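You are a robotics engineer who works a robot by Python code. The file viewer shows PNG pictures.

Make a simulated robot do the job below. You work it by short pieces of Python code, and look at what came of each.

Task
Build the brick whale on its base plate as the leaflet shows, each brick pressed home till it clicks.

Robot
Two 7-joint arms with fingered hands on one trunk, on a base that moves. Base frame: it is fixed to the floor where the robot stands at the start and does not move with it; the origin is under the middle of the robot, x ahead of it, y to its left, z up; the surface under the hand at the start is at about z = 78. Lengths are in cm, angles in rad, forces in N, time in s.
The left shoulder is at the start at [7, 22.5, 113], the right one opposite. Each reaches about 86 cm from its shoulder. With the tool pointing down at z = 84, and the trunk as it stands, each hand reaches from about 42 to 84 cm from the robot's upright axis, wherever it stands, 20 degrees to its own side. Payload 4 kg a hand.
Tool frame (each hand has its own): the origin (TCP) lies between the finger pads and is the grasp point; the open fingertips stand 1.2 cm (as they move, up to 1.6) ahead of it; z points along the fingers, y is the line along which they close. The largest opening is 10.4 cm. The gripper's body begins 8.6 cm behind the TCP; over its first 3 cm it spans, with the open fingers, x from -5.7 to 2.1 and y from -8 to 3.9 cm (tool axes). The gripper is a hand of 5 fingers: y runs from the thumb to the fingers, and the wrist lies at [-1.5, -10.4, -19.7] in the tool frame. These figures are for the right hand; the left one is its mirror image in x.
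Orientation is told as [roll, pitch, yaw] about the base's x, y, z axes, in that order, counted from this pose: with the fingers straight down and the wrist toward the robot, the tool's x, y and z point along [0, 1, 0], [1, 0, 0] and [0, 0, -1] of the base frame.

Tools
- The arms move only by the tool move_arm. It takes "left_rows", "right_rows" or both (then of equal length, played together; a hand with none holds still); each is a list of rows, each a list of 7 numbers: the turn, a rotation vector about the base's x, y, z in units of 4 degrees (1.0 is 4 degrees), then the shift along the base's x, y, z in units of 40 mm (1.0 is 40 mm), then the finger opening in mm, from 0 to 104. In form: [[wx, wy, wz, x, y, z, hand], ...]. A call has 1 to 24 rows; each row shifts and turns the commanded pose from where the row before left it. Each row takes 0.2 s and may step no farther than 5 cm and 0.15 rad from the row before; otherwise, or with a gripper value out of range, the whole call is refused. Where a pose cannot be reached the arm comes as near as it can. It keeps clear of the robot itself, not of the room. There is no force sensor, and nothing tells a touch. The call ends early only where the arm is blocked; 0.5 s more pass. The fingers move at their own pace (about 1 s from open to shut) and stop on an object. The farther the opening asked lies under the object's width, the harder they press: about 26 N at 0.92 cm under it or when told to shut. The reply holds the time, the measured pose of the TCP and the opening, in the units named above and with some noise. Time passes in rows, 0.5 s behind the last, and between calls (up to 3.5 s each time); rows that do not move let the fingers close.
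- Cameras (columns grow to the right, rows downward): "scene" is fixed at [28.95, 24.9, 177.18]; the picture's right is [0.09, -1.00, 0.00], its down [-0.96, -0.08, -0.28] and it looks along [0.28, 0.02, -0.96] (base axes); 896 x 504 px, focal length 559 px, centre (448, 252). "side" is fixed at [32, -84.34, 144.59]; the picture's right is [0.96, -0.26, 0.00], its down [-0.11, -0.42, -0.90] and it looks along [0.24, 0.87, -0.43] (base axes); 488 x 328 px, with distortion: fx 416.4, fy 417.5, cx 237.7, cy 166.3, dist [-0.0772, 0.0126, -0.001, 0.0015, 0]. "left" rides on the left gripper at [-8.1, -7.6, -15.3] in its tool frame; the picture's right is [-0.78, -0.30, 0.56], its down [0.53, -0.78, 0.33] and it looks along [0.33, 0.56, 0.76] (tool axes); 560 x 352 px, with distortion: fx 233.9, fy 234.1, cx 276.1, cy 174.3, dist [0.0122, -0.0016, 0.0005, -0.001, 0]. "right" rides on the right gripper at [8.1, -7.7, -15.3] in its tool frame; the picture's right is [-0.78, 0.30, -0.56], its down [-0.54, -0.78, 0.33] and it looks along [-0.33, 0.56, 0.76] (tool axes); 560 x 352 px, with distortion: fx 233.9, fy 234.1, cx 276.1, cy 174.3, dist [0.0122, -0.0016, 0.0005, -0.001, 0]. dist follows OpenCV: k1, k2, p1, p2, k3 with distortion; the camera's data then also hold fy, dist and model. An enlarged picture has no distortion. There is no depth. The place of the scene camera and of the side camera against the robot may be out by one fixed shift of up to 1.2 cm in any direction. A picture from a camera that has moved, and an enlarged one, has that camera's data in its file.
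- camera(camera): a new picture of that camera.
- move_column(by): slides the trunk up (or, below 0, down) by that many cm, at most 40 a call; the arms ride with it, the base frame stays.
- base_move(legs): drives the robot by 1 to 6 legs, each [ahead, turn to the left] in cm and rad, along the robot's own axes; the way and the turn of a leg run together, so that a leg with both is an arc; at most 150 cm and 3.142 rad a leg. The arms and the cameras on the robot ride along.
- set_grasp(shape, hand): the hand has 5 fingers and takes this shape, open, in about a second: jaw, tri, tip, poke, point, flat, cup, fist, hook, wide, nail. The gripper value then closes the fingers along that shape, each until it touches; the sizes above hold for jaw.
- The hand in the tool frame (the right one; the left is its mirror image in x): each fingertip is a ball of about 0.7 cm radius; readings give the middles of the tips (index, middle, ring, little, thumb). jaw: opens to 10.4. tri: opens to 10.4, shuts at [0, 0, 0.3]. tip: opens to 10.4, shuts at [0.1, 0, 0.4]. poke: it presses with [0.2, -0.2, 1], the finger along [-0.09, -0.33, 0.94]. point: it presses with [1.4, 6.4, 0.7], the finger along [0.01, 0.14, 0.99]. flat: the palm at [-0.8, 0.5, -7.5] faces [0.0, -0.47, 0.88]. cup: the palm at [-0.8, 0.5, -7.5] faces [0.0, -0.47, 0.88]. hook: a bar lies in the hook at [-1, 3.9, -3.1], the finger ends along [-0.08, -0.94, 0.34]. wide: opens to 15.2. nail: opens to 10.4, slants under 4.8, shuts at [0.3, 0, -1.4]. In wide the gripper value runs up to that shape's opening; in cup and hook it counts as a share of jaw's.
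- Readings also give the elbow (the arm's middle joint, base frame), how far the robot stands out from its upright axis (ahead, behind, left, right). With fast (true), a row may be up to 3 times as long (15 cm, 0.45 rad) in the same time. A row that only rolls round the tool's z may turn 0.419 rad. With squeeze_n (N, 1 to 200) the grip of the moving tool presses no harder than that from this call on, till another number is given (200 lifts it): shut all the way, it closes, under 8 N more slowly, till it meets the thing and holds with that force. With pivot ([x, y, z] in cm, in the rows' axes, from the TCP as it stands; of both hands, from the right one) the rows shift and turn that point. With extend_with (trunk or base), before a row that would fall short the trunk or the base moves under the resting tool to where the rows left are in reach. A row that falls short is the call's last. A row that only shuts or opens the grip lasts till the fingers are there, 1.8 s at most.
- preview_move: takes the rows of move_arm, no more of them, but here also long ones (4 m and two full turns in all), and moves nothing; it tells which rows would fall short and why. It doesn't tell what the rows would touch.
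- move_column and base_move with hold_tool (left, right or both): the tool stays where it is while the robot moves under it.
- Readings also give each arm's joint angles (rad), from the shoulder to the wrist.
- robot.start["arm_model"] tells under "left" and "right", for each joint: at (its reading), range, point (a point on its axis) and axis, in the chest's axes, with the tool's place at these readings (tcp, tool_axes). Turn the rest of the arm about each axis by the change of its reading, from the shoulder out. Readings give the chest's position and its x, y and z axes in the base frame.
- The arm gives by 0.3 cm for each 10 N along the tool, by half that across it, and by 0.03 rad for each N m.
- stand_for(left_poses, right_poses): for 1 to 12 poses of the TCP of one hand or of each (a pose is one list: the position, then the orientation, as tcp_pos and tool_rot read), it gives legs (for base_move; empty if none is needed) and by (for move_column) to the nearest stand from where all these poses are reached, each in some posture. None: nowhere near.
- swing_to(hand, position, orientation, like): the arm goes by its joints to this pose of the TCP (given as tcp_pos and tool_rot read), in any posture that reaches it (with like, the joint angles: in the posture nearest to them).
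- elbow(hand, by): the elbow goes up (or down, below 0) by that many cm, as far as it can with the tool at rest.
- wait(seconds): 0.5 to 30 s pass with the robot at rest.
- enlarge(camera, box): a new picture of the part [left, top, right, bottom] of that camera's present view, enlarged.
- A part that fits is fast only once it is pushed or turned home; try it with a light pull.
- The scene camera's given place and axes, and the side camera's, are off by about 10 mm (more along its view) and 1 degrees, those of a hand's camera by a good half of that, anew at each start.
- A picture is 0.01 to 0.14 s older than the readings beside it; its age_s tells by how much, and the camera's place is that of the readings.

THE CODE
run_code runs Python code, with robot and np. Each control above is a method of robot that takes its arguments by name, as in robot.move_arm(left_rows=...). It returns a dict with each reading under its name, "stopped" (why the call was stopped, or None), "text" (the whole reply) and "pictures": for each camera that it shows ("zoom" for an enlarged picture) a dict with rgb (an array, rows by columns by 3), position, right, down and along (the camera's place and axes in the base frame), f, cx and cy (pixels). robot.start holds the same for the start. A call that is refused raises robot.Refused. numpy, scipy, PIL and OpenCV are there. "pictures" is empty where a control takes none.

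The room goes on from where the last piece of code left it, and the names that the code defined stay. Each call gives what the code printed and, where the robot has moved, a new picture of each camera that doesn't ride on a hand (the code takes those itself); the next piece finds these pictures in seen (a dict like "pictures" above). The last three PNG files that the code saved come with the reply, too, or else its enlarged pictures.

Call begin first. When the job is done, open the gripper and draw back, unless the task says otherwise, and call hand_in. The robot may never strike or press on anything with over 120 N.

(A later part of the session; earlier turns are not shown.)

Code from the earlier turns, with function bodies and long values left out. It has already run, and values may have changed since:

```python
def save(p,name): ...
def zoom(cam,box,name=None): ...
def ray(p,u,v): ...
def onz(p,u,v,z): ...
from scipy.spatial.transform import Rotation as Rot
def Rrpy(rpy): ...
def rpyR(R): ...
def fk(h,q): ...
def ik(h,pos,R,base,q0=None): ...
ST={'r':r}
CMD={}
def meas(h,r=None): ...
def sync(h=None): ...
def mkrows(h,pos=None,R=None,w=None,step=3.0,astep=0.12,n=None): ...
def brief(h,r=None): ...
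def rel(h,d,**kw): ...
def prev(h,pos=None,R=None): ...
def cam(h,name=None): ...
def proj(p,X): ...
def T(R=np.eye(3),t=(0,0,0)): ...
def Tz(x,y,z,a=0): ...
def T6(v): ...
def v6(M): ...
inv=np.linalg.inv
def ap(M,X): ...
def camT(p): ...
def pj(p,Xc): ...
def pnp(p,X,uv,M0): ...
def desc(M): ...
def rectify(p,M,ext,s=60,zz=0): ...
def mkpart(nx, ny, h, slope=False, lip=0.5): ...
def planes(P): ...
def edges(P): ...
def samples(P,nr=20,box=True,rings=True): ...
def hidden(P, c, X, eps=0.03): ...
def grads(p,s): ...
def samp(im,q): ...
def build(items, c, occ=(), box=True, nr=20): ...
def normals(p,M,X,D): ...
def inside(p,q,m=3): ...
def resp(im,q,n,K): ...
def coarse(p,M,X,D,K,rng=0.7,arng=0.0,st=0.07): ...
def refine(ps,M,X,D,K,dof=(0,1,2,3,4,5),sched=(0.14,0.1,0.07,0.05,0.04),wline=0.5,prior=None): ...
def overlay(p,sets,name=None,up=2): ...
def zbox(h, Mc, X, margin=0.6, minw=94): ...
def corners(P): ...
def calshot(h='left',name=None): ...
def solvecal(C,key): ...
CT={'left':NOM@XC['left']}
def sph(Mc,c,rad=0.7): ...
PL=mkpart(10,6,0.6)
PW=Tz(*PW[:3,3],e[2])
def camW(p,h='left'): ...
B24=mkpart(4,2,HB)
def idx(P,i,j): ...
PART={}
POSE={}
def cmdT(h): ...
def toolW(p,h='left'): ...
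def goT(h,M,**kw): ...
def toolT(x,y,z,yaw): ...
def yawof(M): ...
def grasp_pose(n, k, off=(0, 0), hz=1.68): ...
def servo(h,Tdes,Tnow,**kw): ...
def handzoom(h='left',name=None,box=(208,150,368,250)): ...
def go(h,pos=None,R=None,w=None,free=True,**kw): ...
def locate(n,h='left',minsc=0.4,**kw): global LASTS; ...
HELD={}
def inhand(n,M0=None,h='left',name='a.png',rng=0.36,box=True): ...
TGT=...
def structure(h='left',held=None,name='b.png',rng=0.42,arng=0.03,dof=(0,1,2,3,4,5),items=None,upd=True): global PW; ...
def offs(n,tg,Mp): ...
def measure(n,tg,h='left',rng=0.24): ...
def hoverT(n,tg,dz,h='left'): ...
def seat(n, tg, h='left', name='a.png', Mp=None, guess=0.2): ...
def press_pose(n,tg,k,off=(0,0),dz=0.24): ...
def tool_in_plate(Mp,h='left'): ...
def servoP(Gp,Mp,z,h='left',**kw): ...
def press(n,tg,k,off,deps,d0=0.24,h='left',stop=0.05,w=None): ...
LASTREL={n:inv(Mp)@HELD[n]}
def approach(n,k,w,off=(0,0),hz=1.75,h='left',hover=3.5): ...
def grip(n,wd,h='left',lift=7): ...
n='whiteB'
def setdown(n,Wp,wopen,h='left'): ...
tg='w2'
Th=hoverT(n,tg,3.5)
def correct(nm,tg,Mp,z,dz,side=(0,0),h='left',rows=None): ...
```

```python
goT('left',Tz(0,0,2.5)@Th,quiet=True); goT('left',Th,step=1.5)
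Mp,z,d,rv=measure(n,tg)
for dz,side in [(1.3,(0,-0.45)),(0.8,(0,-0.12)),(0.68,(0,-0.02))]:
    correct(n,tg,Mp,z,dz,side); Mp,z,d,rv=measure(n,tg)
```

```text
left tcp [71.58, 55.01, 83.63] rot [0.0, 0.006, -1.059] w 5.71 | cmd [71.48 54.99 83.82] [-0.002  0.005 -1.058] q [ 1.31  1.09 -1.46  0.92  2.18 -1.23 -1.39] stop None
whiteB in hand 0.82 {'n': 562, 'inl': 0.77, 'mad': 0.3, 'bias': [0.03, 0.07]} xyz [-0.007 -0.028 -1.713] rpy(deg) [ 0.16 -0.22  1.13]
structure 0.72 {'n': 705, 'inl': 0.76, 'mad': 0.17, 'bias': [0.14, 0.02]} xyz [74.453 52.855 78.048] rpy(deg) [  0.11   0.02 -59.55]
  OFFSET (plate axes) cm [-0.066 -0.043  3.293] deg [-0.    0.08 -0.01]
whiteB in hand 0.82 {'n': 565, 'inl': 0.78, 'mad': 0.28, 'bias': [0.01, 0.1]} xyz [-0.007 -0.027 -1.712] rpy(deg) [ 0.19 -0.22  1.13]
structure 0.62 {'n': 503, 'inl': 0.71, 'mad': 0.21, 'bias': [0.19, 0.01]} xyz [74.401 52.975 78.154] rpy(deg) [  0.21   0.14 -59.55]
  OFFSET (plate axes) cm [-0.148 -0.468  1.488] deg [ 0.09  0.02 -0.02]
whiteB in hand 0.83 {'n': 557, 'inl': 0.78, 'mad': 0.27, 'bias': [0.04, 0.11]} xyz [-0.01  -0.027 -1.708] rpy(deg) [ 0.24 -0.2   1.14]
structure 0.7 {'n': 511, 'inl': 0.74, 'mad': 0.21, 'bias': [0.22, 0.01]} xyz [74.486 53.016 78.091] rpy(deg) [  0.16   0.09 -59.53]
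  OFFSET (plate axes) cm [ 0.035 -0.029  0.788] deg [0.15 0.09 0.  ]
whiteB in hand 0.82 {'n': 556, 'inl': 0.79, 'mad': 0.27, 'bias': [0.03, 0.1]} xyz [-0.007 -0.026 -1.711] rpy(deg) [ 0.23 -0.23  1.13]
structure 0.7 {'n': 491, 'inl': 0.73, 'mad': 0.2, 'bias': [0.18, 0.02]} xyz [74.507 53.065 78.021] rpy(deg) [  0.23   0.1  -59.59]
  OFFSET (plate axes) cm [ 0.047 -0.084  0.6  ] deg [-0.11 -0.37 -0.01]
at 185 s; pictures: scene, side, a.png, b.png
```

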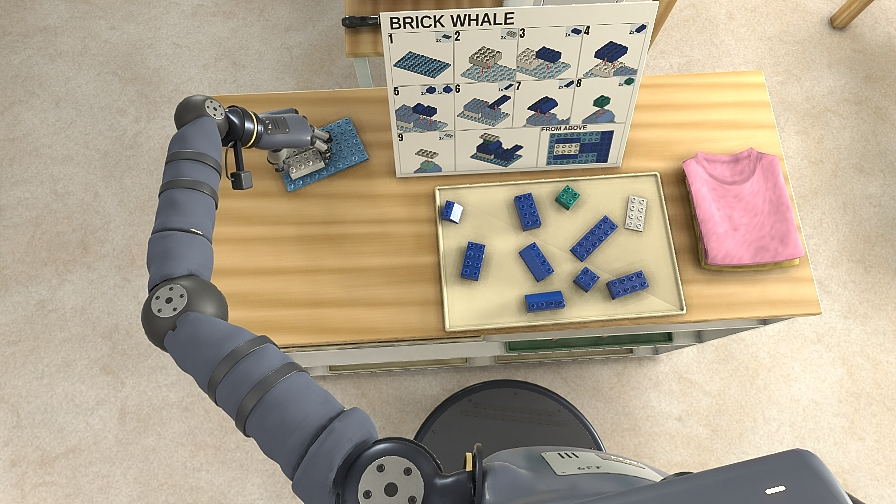

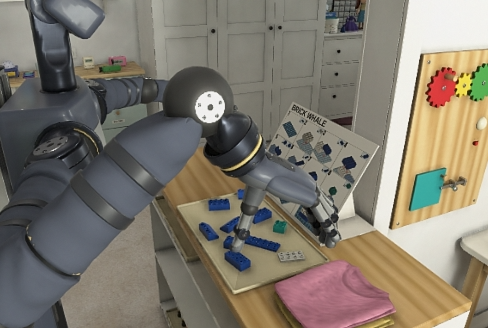

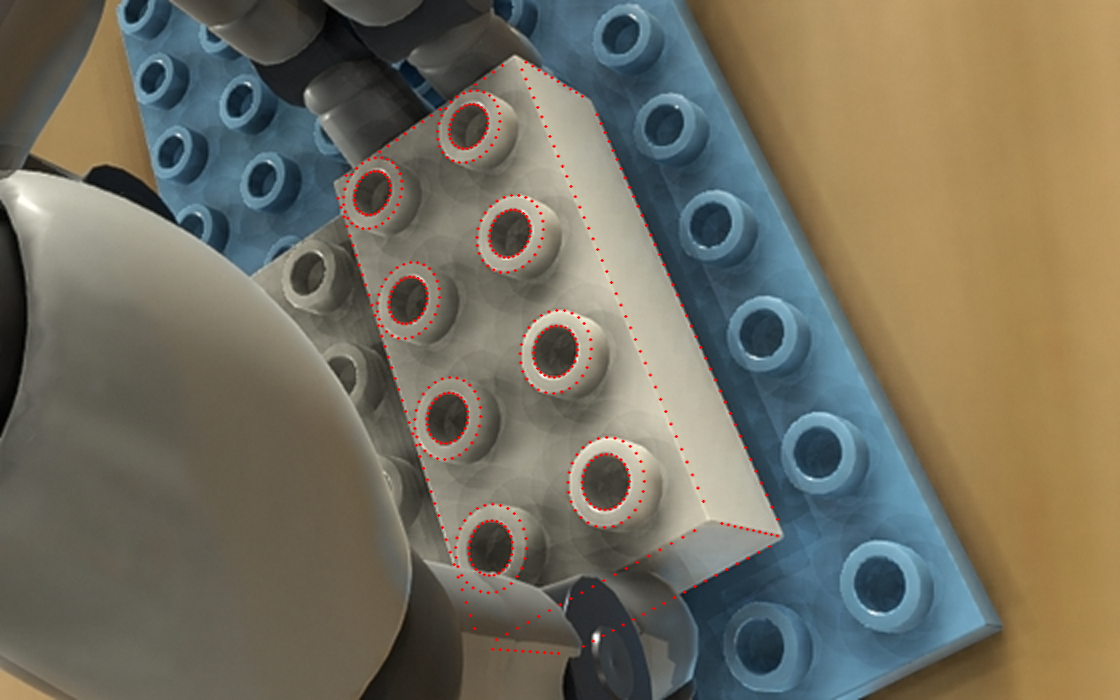

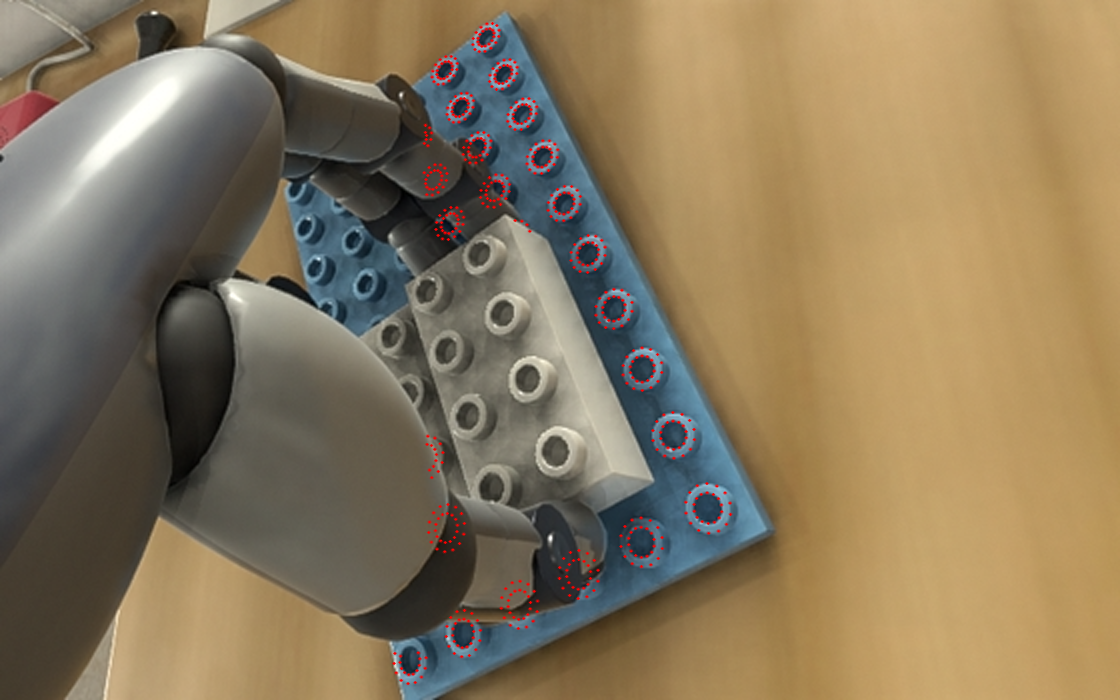

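```python
def trim(n,tg,Mp,z,d,rv,dz=0.62,side=(0,0),tol=0.045,tries=5,h='left'):
    for i in range(tries):
        if np.abs(d[:2]-side).max()<tol and abs(rv[2])<0.7 and abs(d[2]-dz)<0.16: break
        Cw=camW(z,h); des=Cw@Mp@Tz(side[0],side[1],dz)@TGT[tg]; now=Cw@HELD[n]; Tn=des@inv(now)@cmdT(h)
        if np.abs(rv).max()<0.5:
            dl=0.75*(des[:3,3]-now[:3,3]); go(h,CMD[h][0]+dl,n=2,quiet=True)
        else: goT(h,Tn,n=2,quiet=True)
        Mp,z,d,rv=measure(n,tg,h)
    return Mp,z,d,rv
Mp,z,d,rv=trim(n,tg,Mp,z,d,rv,side=(0,-0.01))
if np.abs(d[:2]).max()<0.06:
    for s in [d[2]-0.28,0.35,0.35]:
        rel('left',[0,0,-s],n=2,free=False); Mp,z,d,rv=measure(n,tg)
        if d[2]>0.41: break
```

```text
whiteB in hand 0.82 {'n': 553, 'inl': 0.79, 'mad': 0.28, 'bias': [0.03, 0.1]} xyz [-0.007 -0.026 -1.711] rpy(deg) [ 0.23 -0.24  1.12]
structure 0.69 {'n': 476, 'inl': 0.75, 'mad': 0.19, 'bias': [0.18, 0.0]} xyz [74.382 53.042 77.924] rpy(deg) [  0.21   0.18 -59.5 ]
  OFFSET (plate axes) cm [-0.034 -0.036  0.595] deg [-0.1  -0.35  0.  ]
left tcp [71.59, 55.0, 80.79] rot [-0.003, -0.001, -1.059] w 5.71 | cmd [71.57 54.88 80.73] [-0.006  0.002 -1.058] q [ 1.24  1.05 -1.44  0.87  2.21 -1.2  -1.44] stop None
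whiteB in hand 0.82 {'n': 560, 'inl': 0.79, 'mad': 0.27, 'bias': [0.04, 0.05]} xyz [-0.008 -0.02  -1.709] rpy(deg) [ 0.43 -0.24  1.1 ]
structure 0.6 {'n': 475, 'inl': 0.71, 'mad': 0.21, 'bias': [0.2, -0.0]} xyz [74.492 52.925 78.06 ] rpy(deg) [  0.08   0.11 -59.59]
  OFFSET (plate axes) cm [-0.018 -0.024  0.368] deg [ 0.18 -0.38 -0.01]
left tcp [71.43, 55.02, 80.76] rot [-0.001, -0.001, -1.059] w 5.71 | cmd [71.57 54.88 80.38] [-0.006  0.002 -1.058] q [ 1.24  1.05 -1.44  0.86  2.21 -1.2  -1.45] stop None
whiteB in hand 0.82 {'n': 570, 'inl': 0.8, 'mad': 0.26, 'bias': [-0.0, 0.06]} xyz [-0.013 -0.026 -1.677] rpy(deg) [ 0.17 -0.06  1.16]
structure 0.66 {'n': 483, 'inl': 0.72, 'mad': 0.21, 'bias': [0.24, 0.01]} xyz [74.52  52.992 78.093] rpy(deg) [  0.2    0.06 -59.51]
  OFFSET (plate axes) cm [0.012 0.044 0.286] deg [-0.07 -0.19  0.05]
left tcp [71.62, 54.97, 80.59] rot [-0.003, 0.001, -1.055] w 5.71 | cmd [71.57 54.88 80.03] [-0.006  0.002 -1.058] q [ 1.24  1.04 -1.44  0.85  2.21 -1.2  -1.45] stop None
whiteB in hand 0.81 {'n': 556, 'inl': 0.8, 'mad': 0.24, 'bias': [0.02, 0.06]} xyz [-0.046 -0.017 -1.618] rpy(deg) [ 0.27 -0.2   1.03]
structure 0.69 {'n': 485, 'inl': 0.75, 'mad': 0.2, 'bias': [0.19, 0.01]} xyz [74.497 53.01  78.094] rpy(deg) [  0.19  -0.01 -59.57]
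  OFFSET (plate axes) cm [0.008 0.036 0.273] deg [-0.19 -0.17  0.05]
at 189 s; pictures: scene, side, a.png, b.png
```

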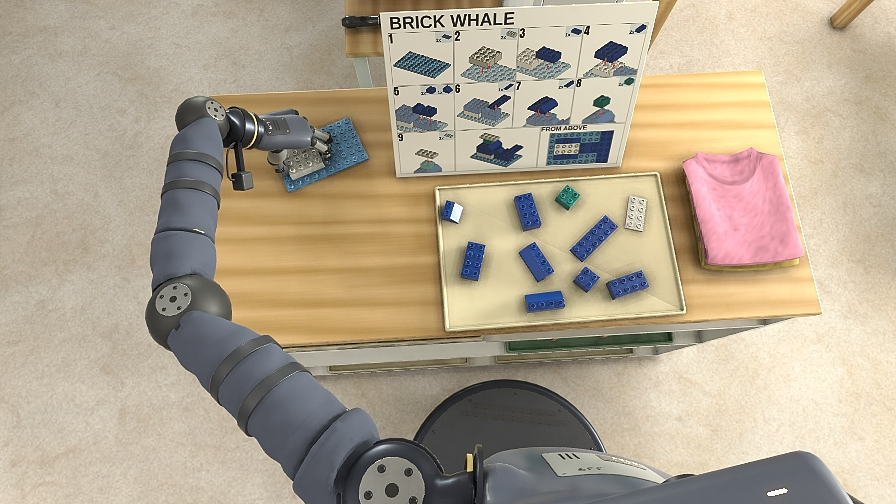

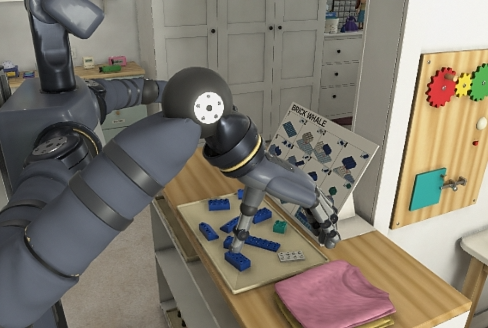

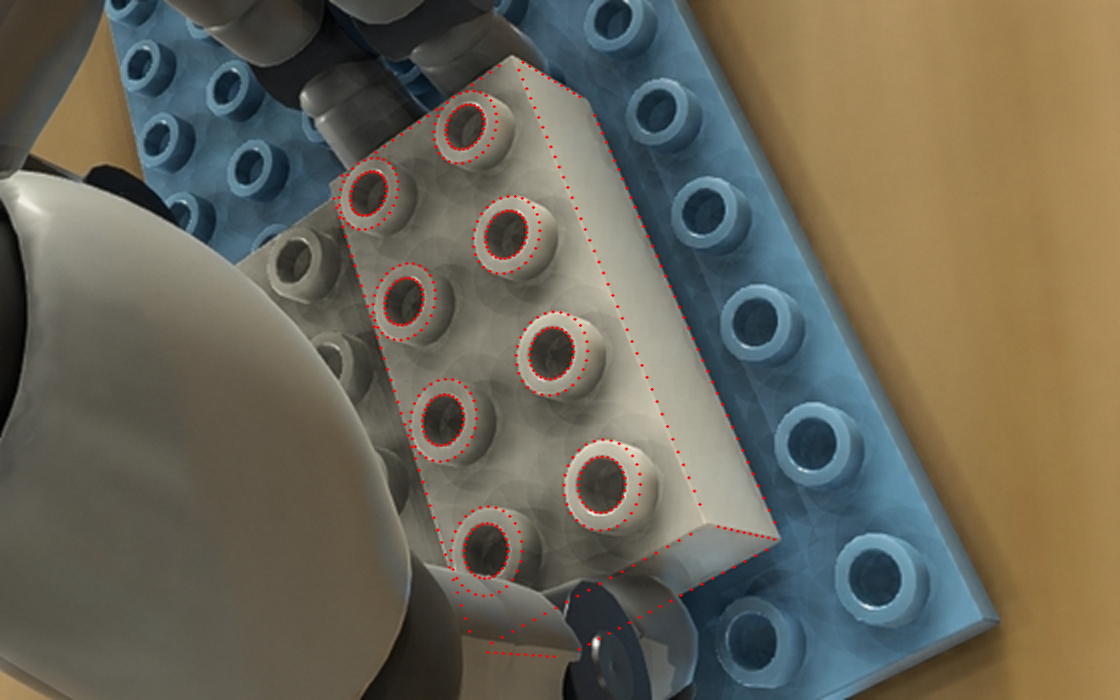

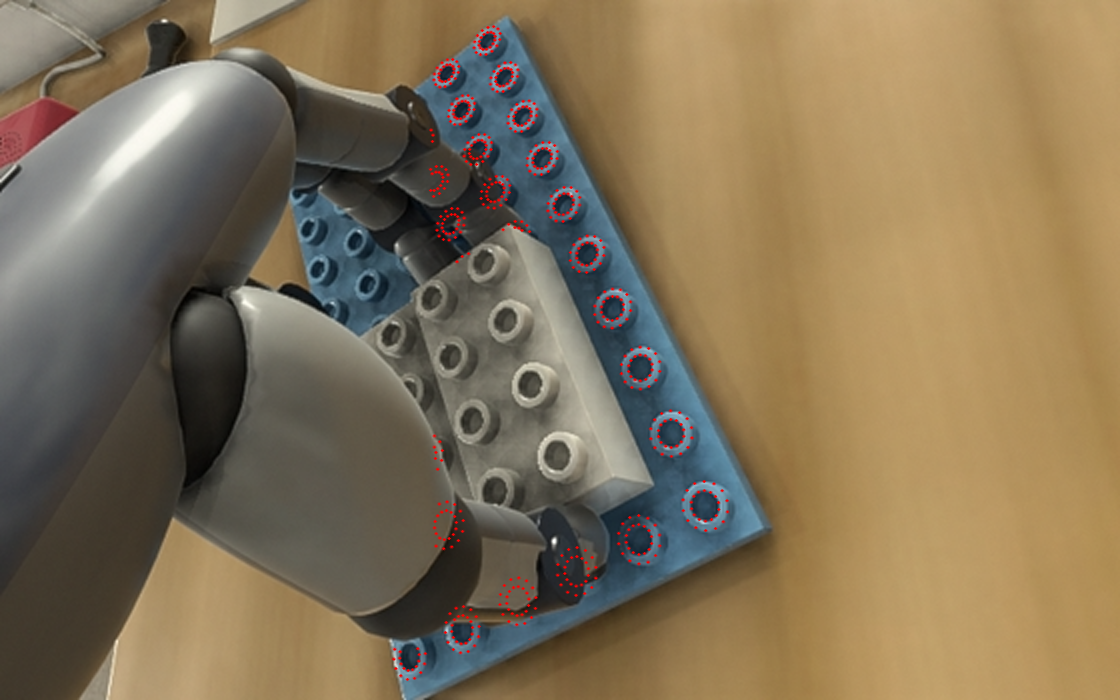

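```python
def release(n,tg,w,unload=0.6,h='left',up=3.6):
    Mp,z=structure(h,held=n); LASTREL[n]=inv(Mp)@HELD[n]
    rel(h,[0,0,unload],n=2,free=False,quiet=True); go(h,w=w,quiet=True); rel(h,[0,0,up],step=1.2,quiet=True); robot.wait(seconds=0.5)
    return check(n,tg,h)
def check(n,tg,h='left'):
    p=cam(h); HELD[n]=inv(camW(p,h))@PW@LASTREL[n]; Mp,z=structure(h,held=n); HELD[n]=Mp@LASTREL[n]; inhand(n,h=h,rng=0.18); d,rv=offs(n,tg,Mp); LASTREL[n]=inv(Mp)@HELD[n]
    return d,rv
def shut(h='left'):
    go(h,w=0,quiet=True); ST['r']=r=robot.wait(seconds=1.0); print(r[h+'_fingertips'])
d,rv=release(n,tg,78); shut()
press(n,tg,0,(2.3,0),[1.0,1.5,2.0],d0=0.28)
```

```text
structure 0.69 {'n': 483, 'inl': 0.76, 'mad': 0.19, 'bias': [0.18, 0.0]} xyz [74.496 53.011 78.095] rpy(deg) [  0.18  -0.   -59.57]
structure 0.73 {'n': 863, 'inl': 0.79, 'mad': 0.18, 'bias': [0.17, 0.01]} xyz [74.298 53.104 77.994] rpy(deg) [  0.02   0.06 -59.87]
whiteB in hand 0.86 {'n': 618, 'inl': 0.91, 'mad': 0.2, 'bias': [0.02, 0.1]} xyz [-0.154  0.029 -5.303] rpy(deg) [ 0.38 -0.3   0.64]
  OFFSET (plate axes) cm [0.014 0.033 0.265] deg [-0.15 -0.33 -0.03]
[[-0.9, 0.12, 0.3], [0.99, 0.07, 0.19], [2.54, -0.59, -6.55], [3.73, -0.61, -6.94], [-0.01, 0.17, -0.04]]
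structure 0.68 {'n': 857, 'inl': 0.74, 'mad': 0.17, 'bias': [0.13, 0.02]} xyz [74.303 53.104 77.994] rpy(deg) [  0.07   0.07 -59.87]
structure 0.68 {'n': 825, 'inl': 0.72, 'mad': 0.17, 'bias': [0.12, 0.03]} xyz [74.351 53.054 77.954] rpy(deg) [  0.11   0.19 -59.93]
structure 0.57 {'n': 861, 'inl': 0.65, 'mad': 0.18, 'bias': [0.13, -0.0]} xyz [74.614 53.056 78.069] rpy(deg) [  0.09   0.07 -59.9 ]
whiteB in hand 0.19 {'n': 487, 'inl': 0.68, 'mad': 0.27, 'bias': [0.03, 0.1]} xyz [-2.513  0.001 -3.147] rpy(deg) [ 0.3   6.82 -0.23]
  OFFSET (plate axes) cm [-0.009  0.045  0.288] deg [0.51 6.21 0.17]
dep 1.0 tool [-0.73  -1.551  4.061] chest [13.72, 7.15, 112.86] [[-0.9, 0.12, 0.3], [0.99, 0.07, 0.19]] [-0.01, 0.17, -0.04]
structure 0.71 {'n': 763, 'inl': 0.77, 'mad': 0.17, 'bias': [0.13, 0.01]} xyz [74.456 53.161 78.019] rpy(deg) [  0.11   0.09 -59.87]
whiteB in hand 0.59 {'n': 490, 'inl': 0.7, 'mad': 0.24, 'bias': [0.02, 0.1]} xyz [-2.58   0.005 -3.113] rpy(deg) [ 0.05  7.18 -0.27]
  OFFSET (plate axes) cm [-0.012  0.04   0.285] deg [0.28 6.32 0.17]
dep 1.5 tool [-0.679 -1.559  4.037] chest [13.58, 6.99, 112.72] [[-0.95, -0.01, 0.27], [0.99, 0.07, 0.19]] [-0.01, 0.17, -0.04]
structure 0.7 {'n': 759, 'inl': 0.77, 'mad': 0.16, 'bias': [0.13, 0.01]} xyz [74.35  53.143 78.074] rpy(deg) [  0.09   0.1  -59.84]
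whiteB in hand 0.6 {'n': 499, 'inl': 0.7, 'mad': 0.25, 'bias': [0.01, 0.1]} xyz [-2.733  0.064 -3.067] rpy(deg) [-0.01  7.34 -0.34]
  OFFSET (plate axes) cm [-0.014  0.051  0.275] deg [0.33 6.38 0.2 ]
dep 2.0 tool [-0.532 -1.607  3.987] chest [13.51, 7.08, 112.87] [[-0.92, -0.11, 0.24], [0.99, 0.07, 0.19]] [-0.01, 0.17, -0.04]
at 205 s; pictures: scene, side, b.png, a.png
```

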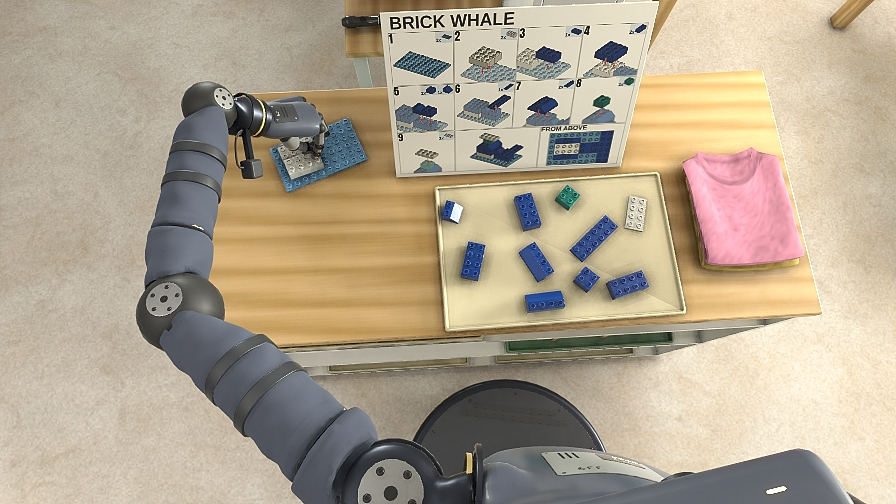

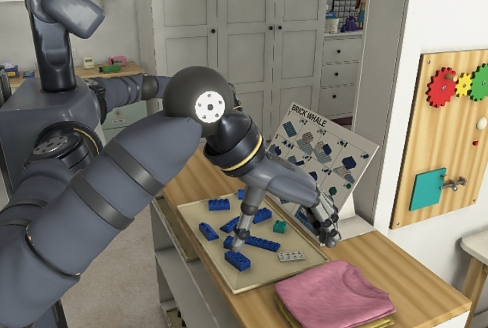

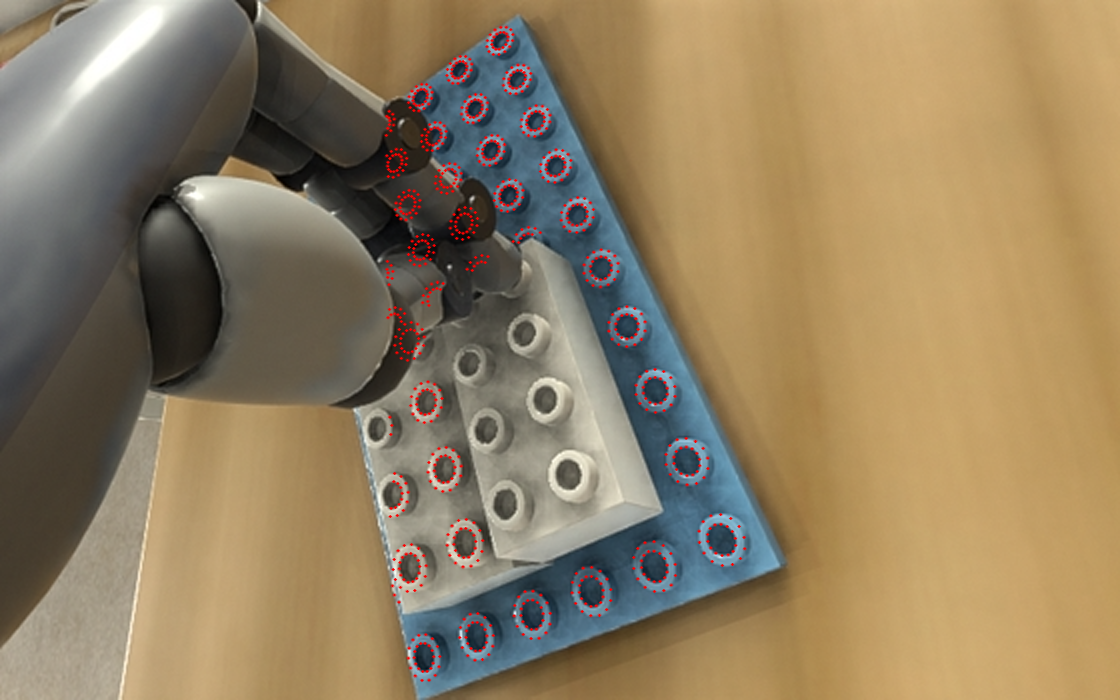

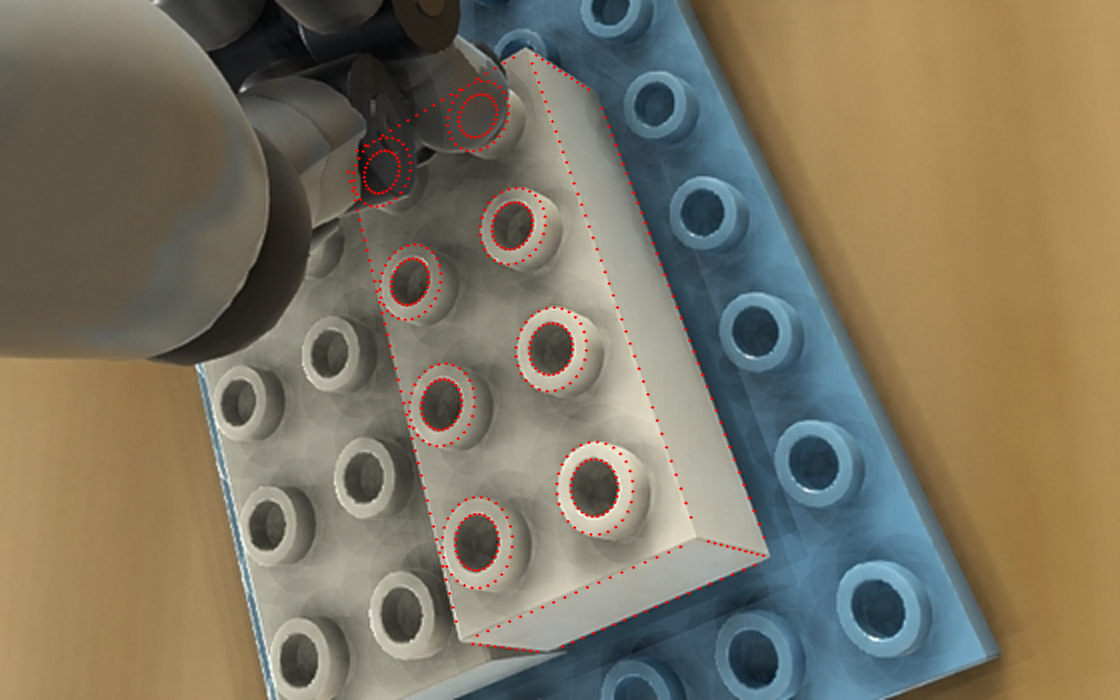

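```python
rel('left',[0,0,0.8],quiet=True); robot.wait(seconds=0.5); check(n,tg)
press(n,tg,0,(-1.6,0),[0.8,1.4,1.9,2.3],d0=0.36)
```

```text
structure 0.68 {'n': 965, 'inl': 0.75, 'mad': 0.17, 'bias': [0.13, 0.02]} xyz [74.418 53.205 78.113] rpy(deg) [  0.42   0.01 -59.87]
whiteB in hand 0.86 {'n': 621, 'inl': 0.9, 'mad': 0.21, 'bias': [-0.01, 0.14]} xyz [-2.366 -0.117 -5.25 ] rpy(deg) [ 0.12  6.22 -0.36]
  OFFSET (plate axes) cm [-0.014  0.022  0.303] deg [0.01 6.2  0.02]
structure 0.69 {'n': 965, 'inl': 0.76, 'mad': 0.18, 'bias': [0.13, 0.02]} xyz [74.42  53.204 78.114] rpy(deg) [  0.47  -0.02 -59.88]
structure 0.68 {'n': 717, 'inl': 0.72, 'mad': 0.19, 'bias': [0.2, -0.0]} xyz [74.293 53.251 78.075] rpy(deg) [  0.07   0.07 -59.87]
structure 0.62 {'n': 694, 'inl': 0.69, 'mad': 0.21, 'bias': [0.26, 0.03]} xyz [74.399 53.295 78.129] rpy(deg) [  0.18   0.09 -59.87]
whiteB in hand 0.23 {'n': 333, 'inl': 0.43, 'mad': 0.36, 'bias': [-0.08, 0.06]} xyz [ 1.735  0.104 -3.204] rpy(deg) [ 0.79  2.56 -0.36]
  OFFSET (plate axes) cm [0.039 0.055 0.149] deg [ 1.12  2.34 -0.45]
dep 0.8 tool [-4.909 -1.664  3.946] chest [13.59, 7.29, 112.83] [[-0.83, -0.06, 0.33], [0.99, 0.07, 0.19]] [-0.01, 0.17, -0.04]
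structure 0.87 {'n': 603, 'inl': 0.91, 'mad': 0.19, 'bias': [0.22, 0.05]} xyz [74.291 53.325 78.092] rpy(deg) [  0.12   0.16 -59.93]
whiteB in hand 0.23 {'n': 331, 'inl': 0.42, 'mad': 0.33, 'bias': [-0.18, -0.05]} xyz [ 1.781  0.077 -3.129] rpy(deg) [ 1.53 -0.04 -0.51]
  OFFSET (plate axes) cm [0.046 0.054 0.05 ] deg [ 2.06 -0.41 -0.32]
dep 1.4 tool [-4.954 -1.658  3.767] chest [13.57, 7.24, 112.81] [[-0.79, -0.07, 0.43], [1.01, 0.11, 0.2]] [-0.02, 0.17, 0.12]
structure 0.91 {'n': 612, 'inl': 0.93, 'mad': 0.2, 'bias': [0.24, 0.01]} xyz [74.382 53.209 78.029] rpy(deg) [  0.13   0.08 -59.99]
whiteB in hand 0.28 {'n': 328, 'inl': 0.42, 'mad': 0.32, 'bias': [-0.15, 0.1]} xyz [ 1.787 -0.022 -3.106] rpy(deg) [-0.28 -1.1  -0.72]
  OFFSET (plate axes) cm [ 0.05   0.05  -0.015] deg [ 0.46 -1.57 -0.43]
dep 1.9 tool [-4.963 -1.577  3.676] chest [13.4, 7.08, 112.8] [[-0.83, -0.11, 0.35], [0.97, 0.13, 0.2]] [0.04, 0.01, 0.04]
structure 0.91 {'n': 603, 'inl': 0.92, 'mad': 0.18, 'bias': [0.24, 0.04]} xyz [74.246 53.127 77.973] rpy(deg) [  0.09   0.08 -59.98]
whiteB in hand 0.29 {'n': 334, 'inl': 0.41, 'mad': 0.37, 'bias': [-0.19, -0.02]} xyz [ 1.794 -0.082 -3.118] rpy(deg) [-0.56  0.03 -0.98]
  OFFSET (plate axes) cm [ 0.059  0.053 -0.07 ] deg [ 0.39 -0.67 -0.48]
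dep 2.3 tool [-4.974 -1.532  3.627] chest [13.44, 7.14, 112.91] [[-0.88, -0.09, 0.26], [0.81, 0.12, 0.15]] [-0.03, -0.04, 0.12]
at 217 s; pictures: scene, side, b.png, a.png
```

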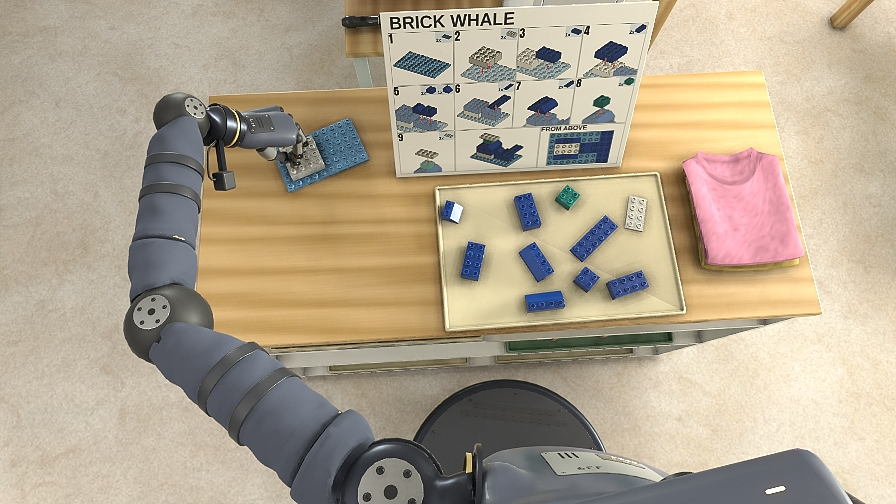

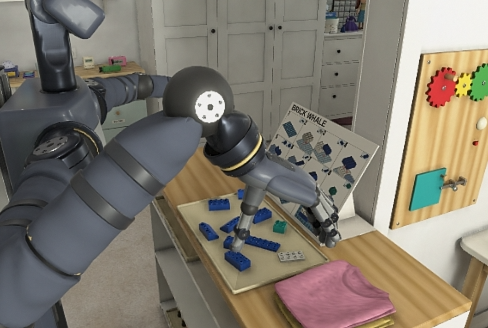

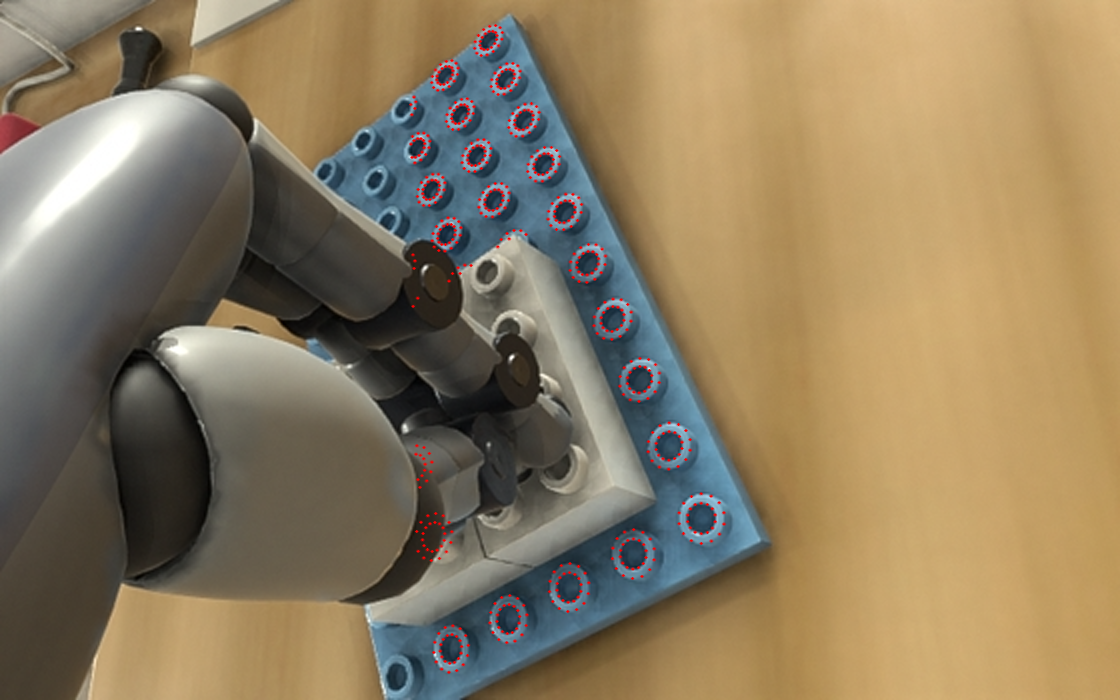

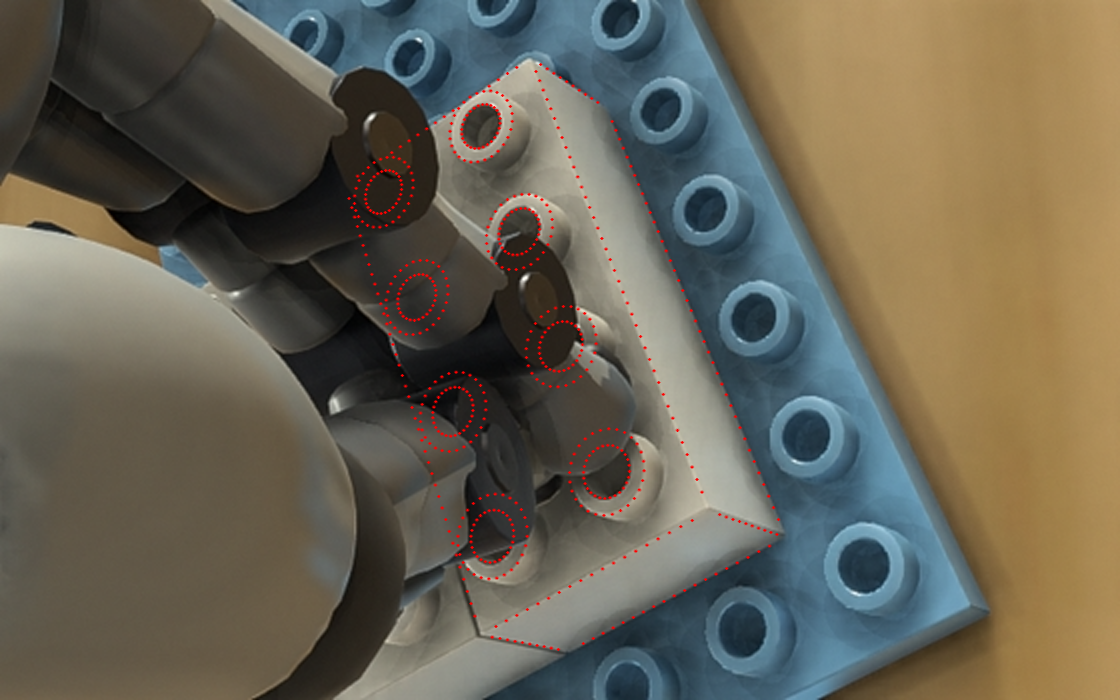

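```python
PLACED={'whiteA':'w1','whiteB':'w2'}
def audit(names=None,h='left'):
    # each placed part against the base plate's own studs
    p=cam(h); M0=inv(camW(p,h))@PW; occ=[(PART[k],TGT[t]) for k,t in PLACED.items()]
    X,D,K=build([(PL,np.eye(4))],inv(M0)[:3,3],occ=occ,box=False,nr=16)
    z=zoom(h,zbox(h,M0,X,0.5)); M0=inv(camW(z,h))@PW
    M1,s=coarse(z,M0,X,D,K,0.42,0.03,0.06); Mp,info=refine(z,M1,X,D,K,sched=(0.18,0.14,0.1,0.07,0.05)); print('plate',round(float(s),2),info,desc(camW(z,h)@Mp))
    sets=[(Mp,X,(255,0,0))]; out={}
    for k in (names or PLACED):
        t=PLACED[k]; M=Mp@TGT[t]; oc=[(PART[j],inv(TGT[t])@TGT[u]) for j,u in PLACED.items() if j!=k]
        X,D,K=build([(PART[k],np.eye(4))],inv(M)[:3,3],occ=oc,box=True,nr=28)
        zz=zoom(h,zbox(h,M,corners(PART[k]),0.5))
        if (K>0).sum()>60: M,info=refine(zz,M,X[K>0],D[K>0],K[K>0],sched=(0.2,0.14,0.1),dof=(2,3,4))
        M,info=refine(zz,M,X,D,K,sched=(0.08,0.06,0.05,0.04))
        E=inv(Mp)@M; d=E[:3,3]-TGT[t][:3,3]; rv=np.degrees(Rot.from_matrix(E[:3,:3]@TGT[t][:3,:3].T).as_rotvec())
        print('  ',k,t,'d',d,'deg',rv.round(2),info['n'],info['inl']); sets.append((M,X,(0,255,0))); out[k]=(d,rv)
    overlay(z,sets,'a.png'); return out
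rel('left',[0,0,2],w=70,quiet=True)
Tv=PW@toolT(-3.0,3.0,7.5,0); goT('left',Tv); robot.wait(seconds=0.5); audit(); handzoom(name='b.png',box=(270,130,430,230));
```

```text
left tcp [75.38, 57.18, 85.32] rot [-0.001, -0.001, -1.048] w 7.04 | cmd [75.34 57.23 85.47] [ 0.     0.    -1.047] q [ 1.4   0.88 -1.48  0.49  2.22 -1.39 -1.53] stop None
plate 0.91 {'n': 1262, 'inl': 0.95, 'mad': 0.17, 'bias': [0.16, -0.01]} xyz [74.233 53.125 77.966] rpy(deg) [  0.08   0.14 -60.17]
   whiteA w1 d [ 0.015  0.02  -0.067] deg [ 0.14 -0.31 -0.09] 551 0.89
   whiteB w2 d [ 0.015  0.006 -0.06 ] deg [-0.04 -0.23 -0.09] 633 0.94
at 219 s; pictures: scene, side, a.png, b.png
```

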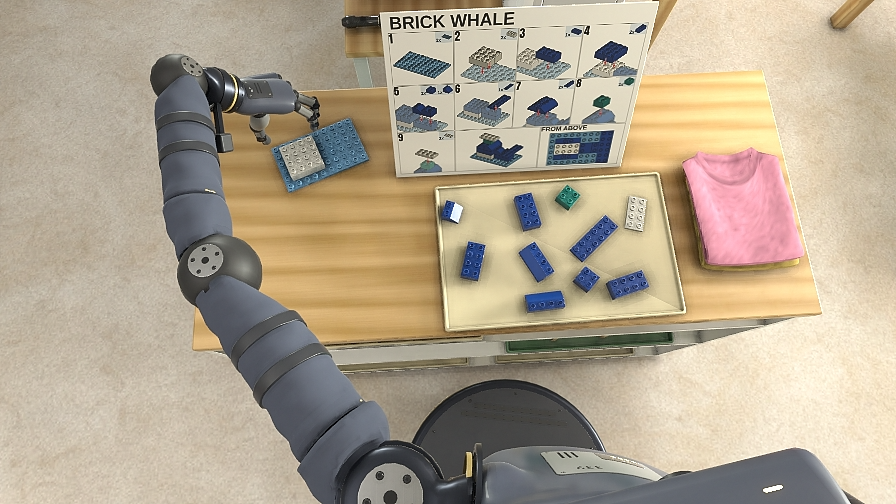

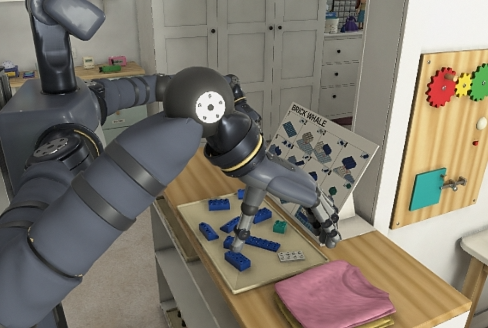

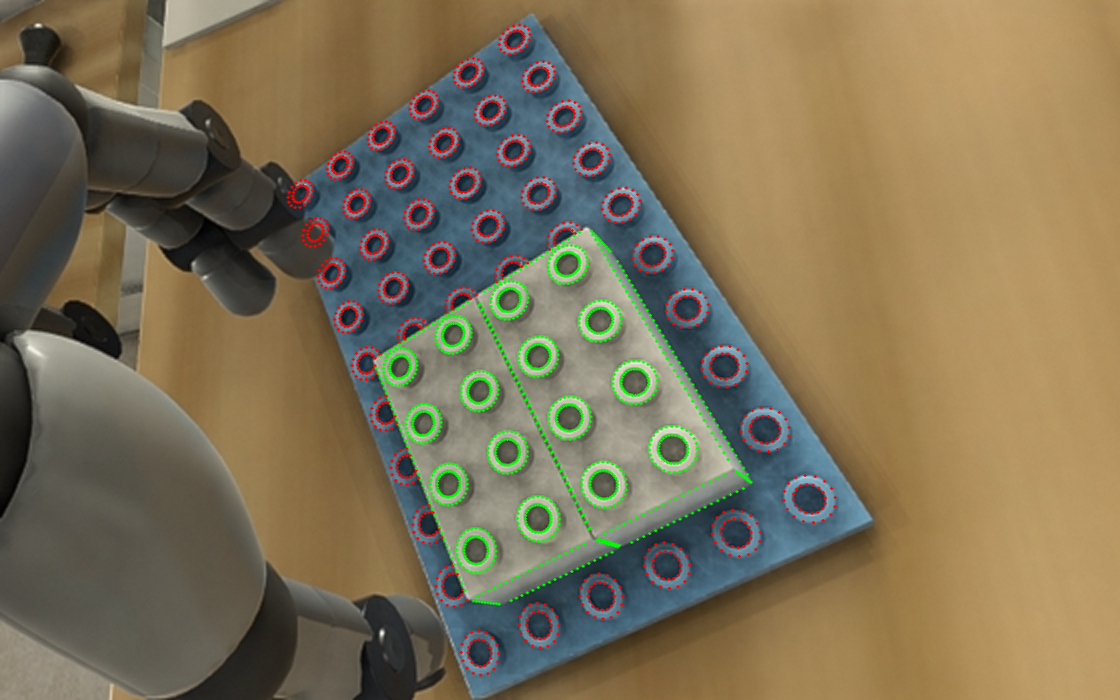

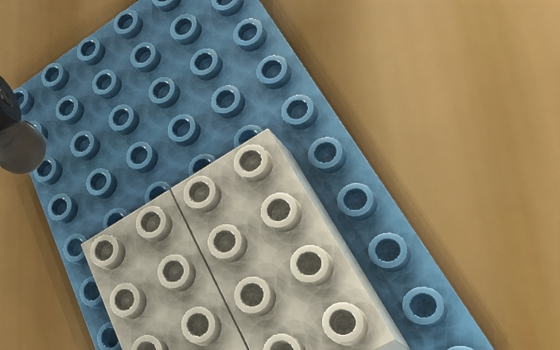

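```python
ZB=-0.045
for t in TGT: TGT[t]=Tz(0,0,ZB)@TGT[t]
BUILT=[(PL,np.eye(4)),(B24,TGT['w1']),(B24,TGT['w2'])]
def to_tray(n,k,w):
    G=grasp_pose(n,k); yw=rpyR(G[:3,:3])[2]
    c=CMD['left'][0].copy(); c[2]=max(c[2],92); go('left',c,quiet=True)
    go('left',[60,40,93],np.clip(yw,-0.6,0.2),w=w,quiet=True); go('left',[min(G[0,3],63),G[1,3]+3,91],yw); robot.wait(seconds=0.5)
    POSE[n]=locate(n,name='a.png')[0]
def to_plate(n,tg,dz=3.5,side=(0,0)):
    Th=PW@Tz(side[0],side[1],dz)@TGT[tg]@inv(CT['left']@HELD[n]); yw=rpyR(Th[:3,:3])[2]; print(Th[:3,3],rpyR(Th[:3,:3]))
    c=CMD['left'][0].copy(); zt=max(91,Th[2,3]+3); c[2]=zt; c[0]=min(c[0],63); go('left',c,quiet=True)
    go('left',[61,42,zt],np.clip(yw,-0.6,0.3),quiet=True); c=Th[:3,3].copy(); c[2]=zt; go('left',c,Th[:3,:3],quiet=True); goT('left',Th,step=1.5)
    return measure(n,tg)
n='blueA'; tg='b3'
to_tray(n,1,50); approach(n,1,48,hz=1.8); grip(n,32)
```

```text
left tcp [63.25, 16.21, 90.9] rot [0.001, 0.002, -1.224] w 4.97 | cmd [63.   16.51 91.  ] [ 0.     0.    -1.224] q [ 1.53  0.85 -1.58  1.91  1.65 -0.9  -0.19] stop None
blueA 0.84 {'n': 312, 'inl': 0.93, 'mad': 0.22, 'bias': [-0.09, 0.39]} xyz [66.268 13.576 78.372] rpy(deg) [   0.     0.  -160.1]
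yaw [ 0.     0.    -1.224]
blueA 0.82 {'n': 303, 'inl': 0.93, 'mad': 0.21, 'bias': [0.03, 0.33]} xyz [66.367 13.492 78.352] rpy(deg) [   0.      0.   -160.19]
blueA 0.76 {'n': 295, 'inl': 0.88, 'mad': 0.24, 'bias': [-0.06, 0.31]} xyz [66.425 13.525 78.341] rpy(deg) [   0.      0.   -160.12]
left tcp [66.34, 13.5, 80.08] rot [0.0, 0.009, -1.228] w 4.86 | cmd [66.47 13.51 80.14] [ 0.003  0.003 -1.229] q [ 1.38  0.68 -1.69  1.69  1.55 -0.73 -0.27] stop None
blueA in hand 0.6 {'n': 492, 'inl': 0.73, 'mad': 0.24, 'bias': [-0.06, 0.33]} xyz [-0.04   0.074 -1.785] rpy(deg) [  0.64   0.32 -89.5 ]
2.48 [[-0.83, 2.04, 0.41], [0.85, 1.99, 0.45], [2.56, -0.66, -6.06], [3.59, -0.79, -6.75], [-0.04, -2.07, 0.34]]
left tcp [66.63, 13.46, 87.32] rot [0.002, 0.007, -1.228] w 2.6 | cmd [66.47 13.51 87.14] [ 0.003  0.003 -1.229] q [ 1.48  0.71 -1.61  1.74  1.62 -0.86 -0.24] stop None
blueA in hand 0.61 {'n': 453, 'inl': 0.67, 'mad': 0.32, 'bias': [-0.09, 0.34]} xyz [ 0.139  0.07  -1.722] rpy(deg) [ -0.07   0.91 -88.62]
at 235 s; pictures: scene, side, a.png, b.png, c.png
```

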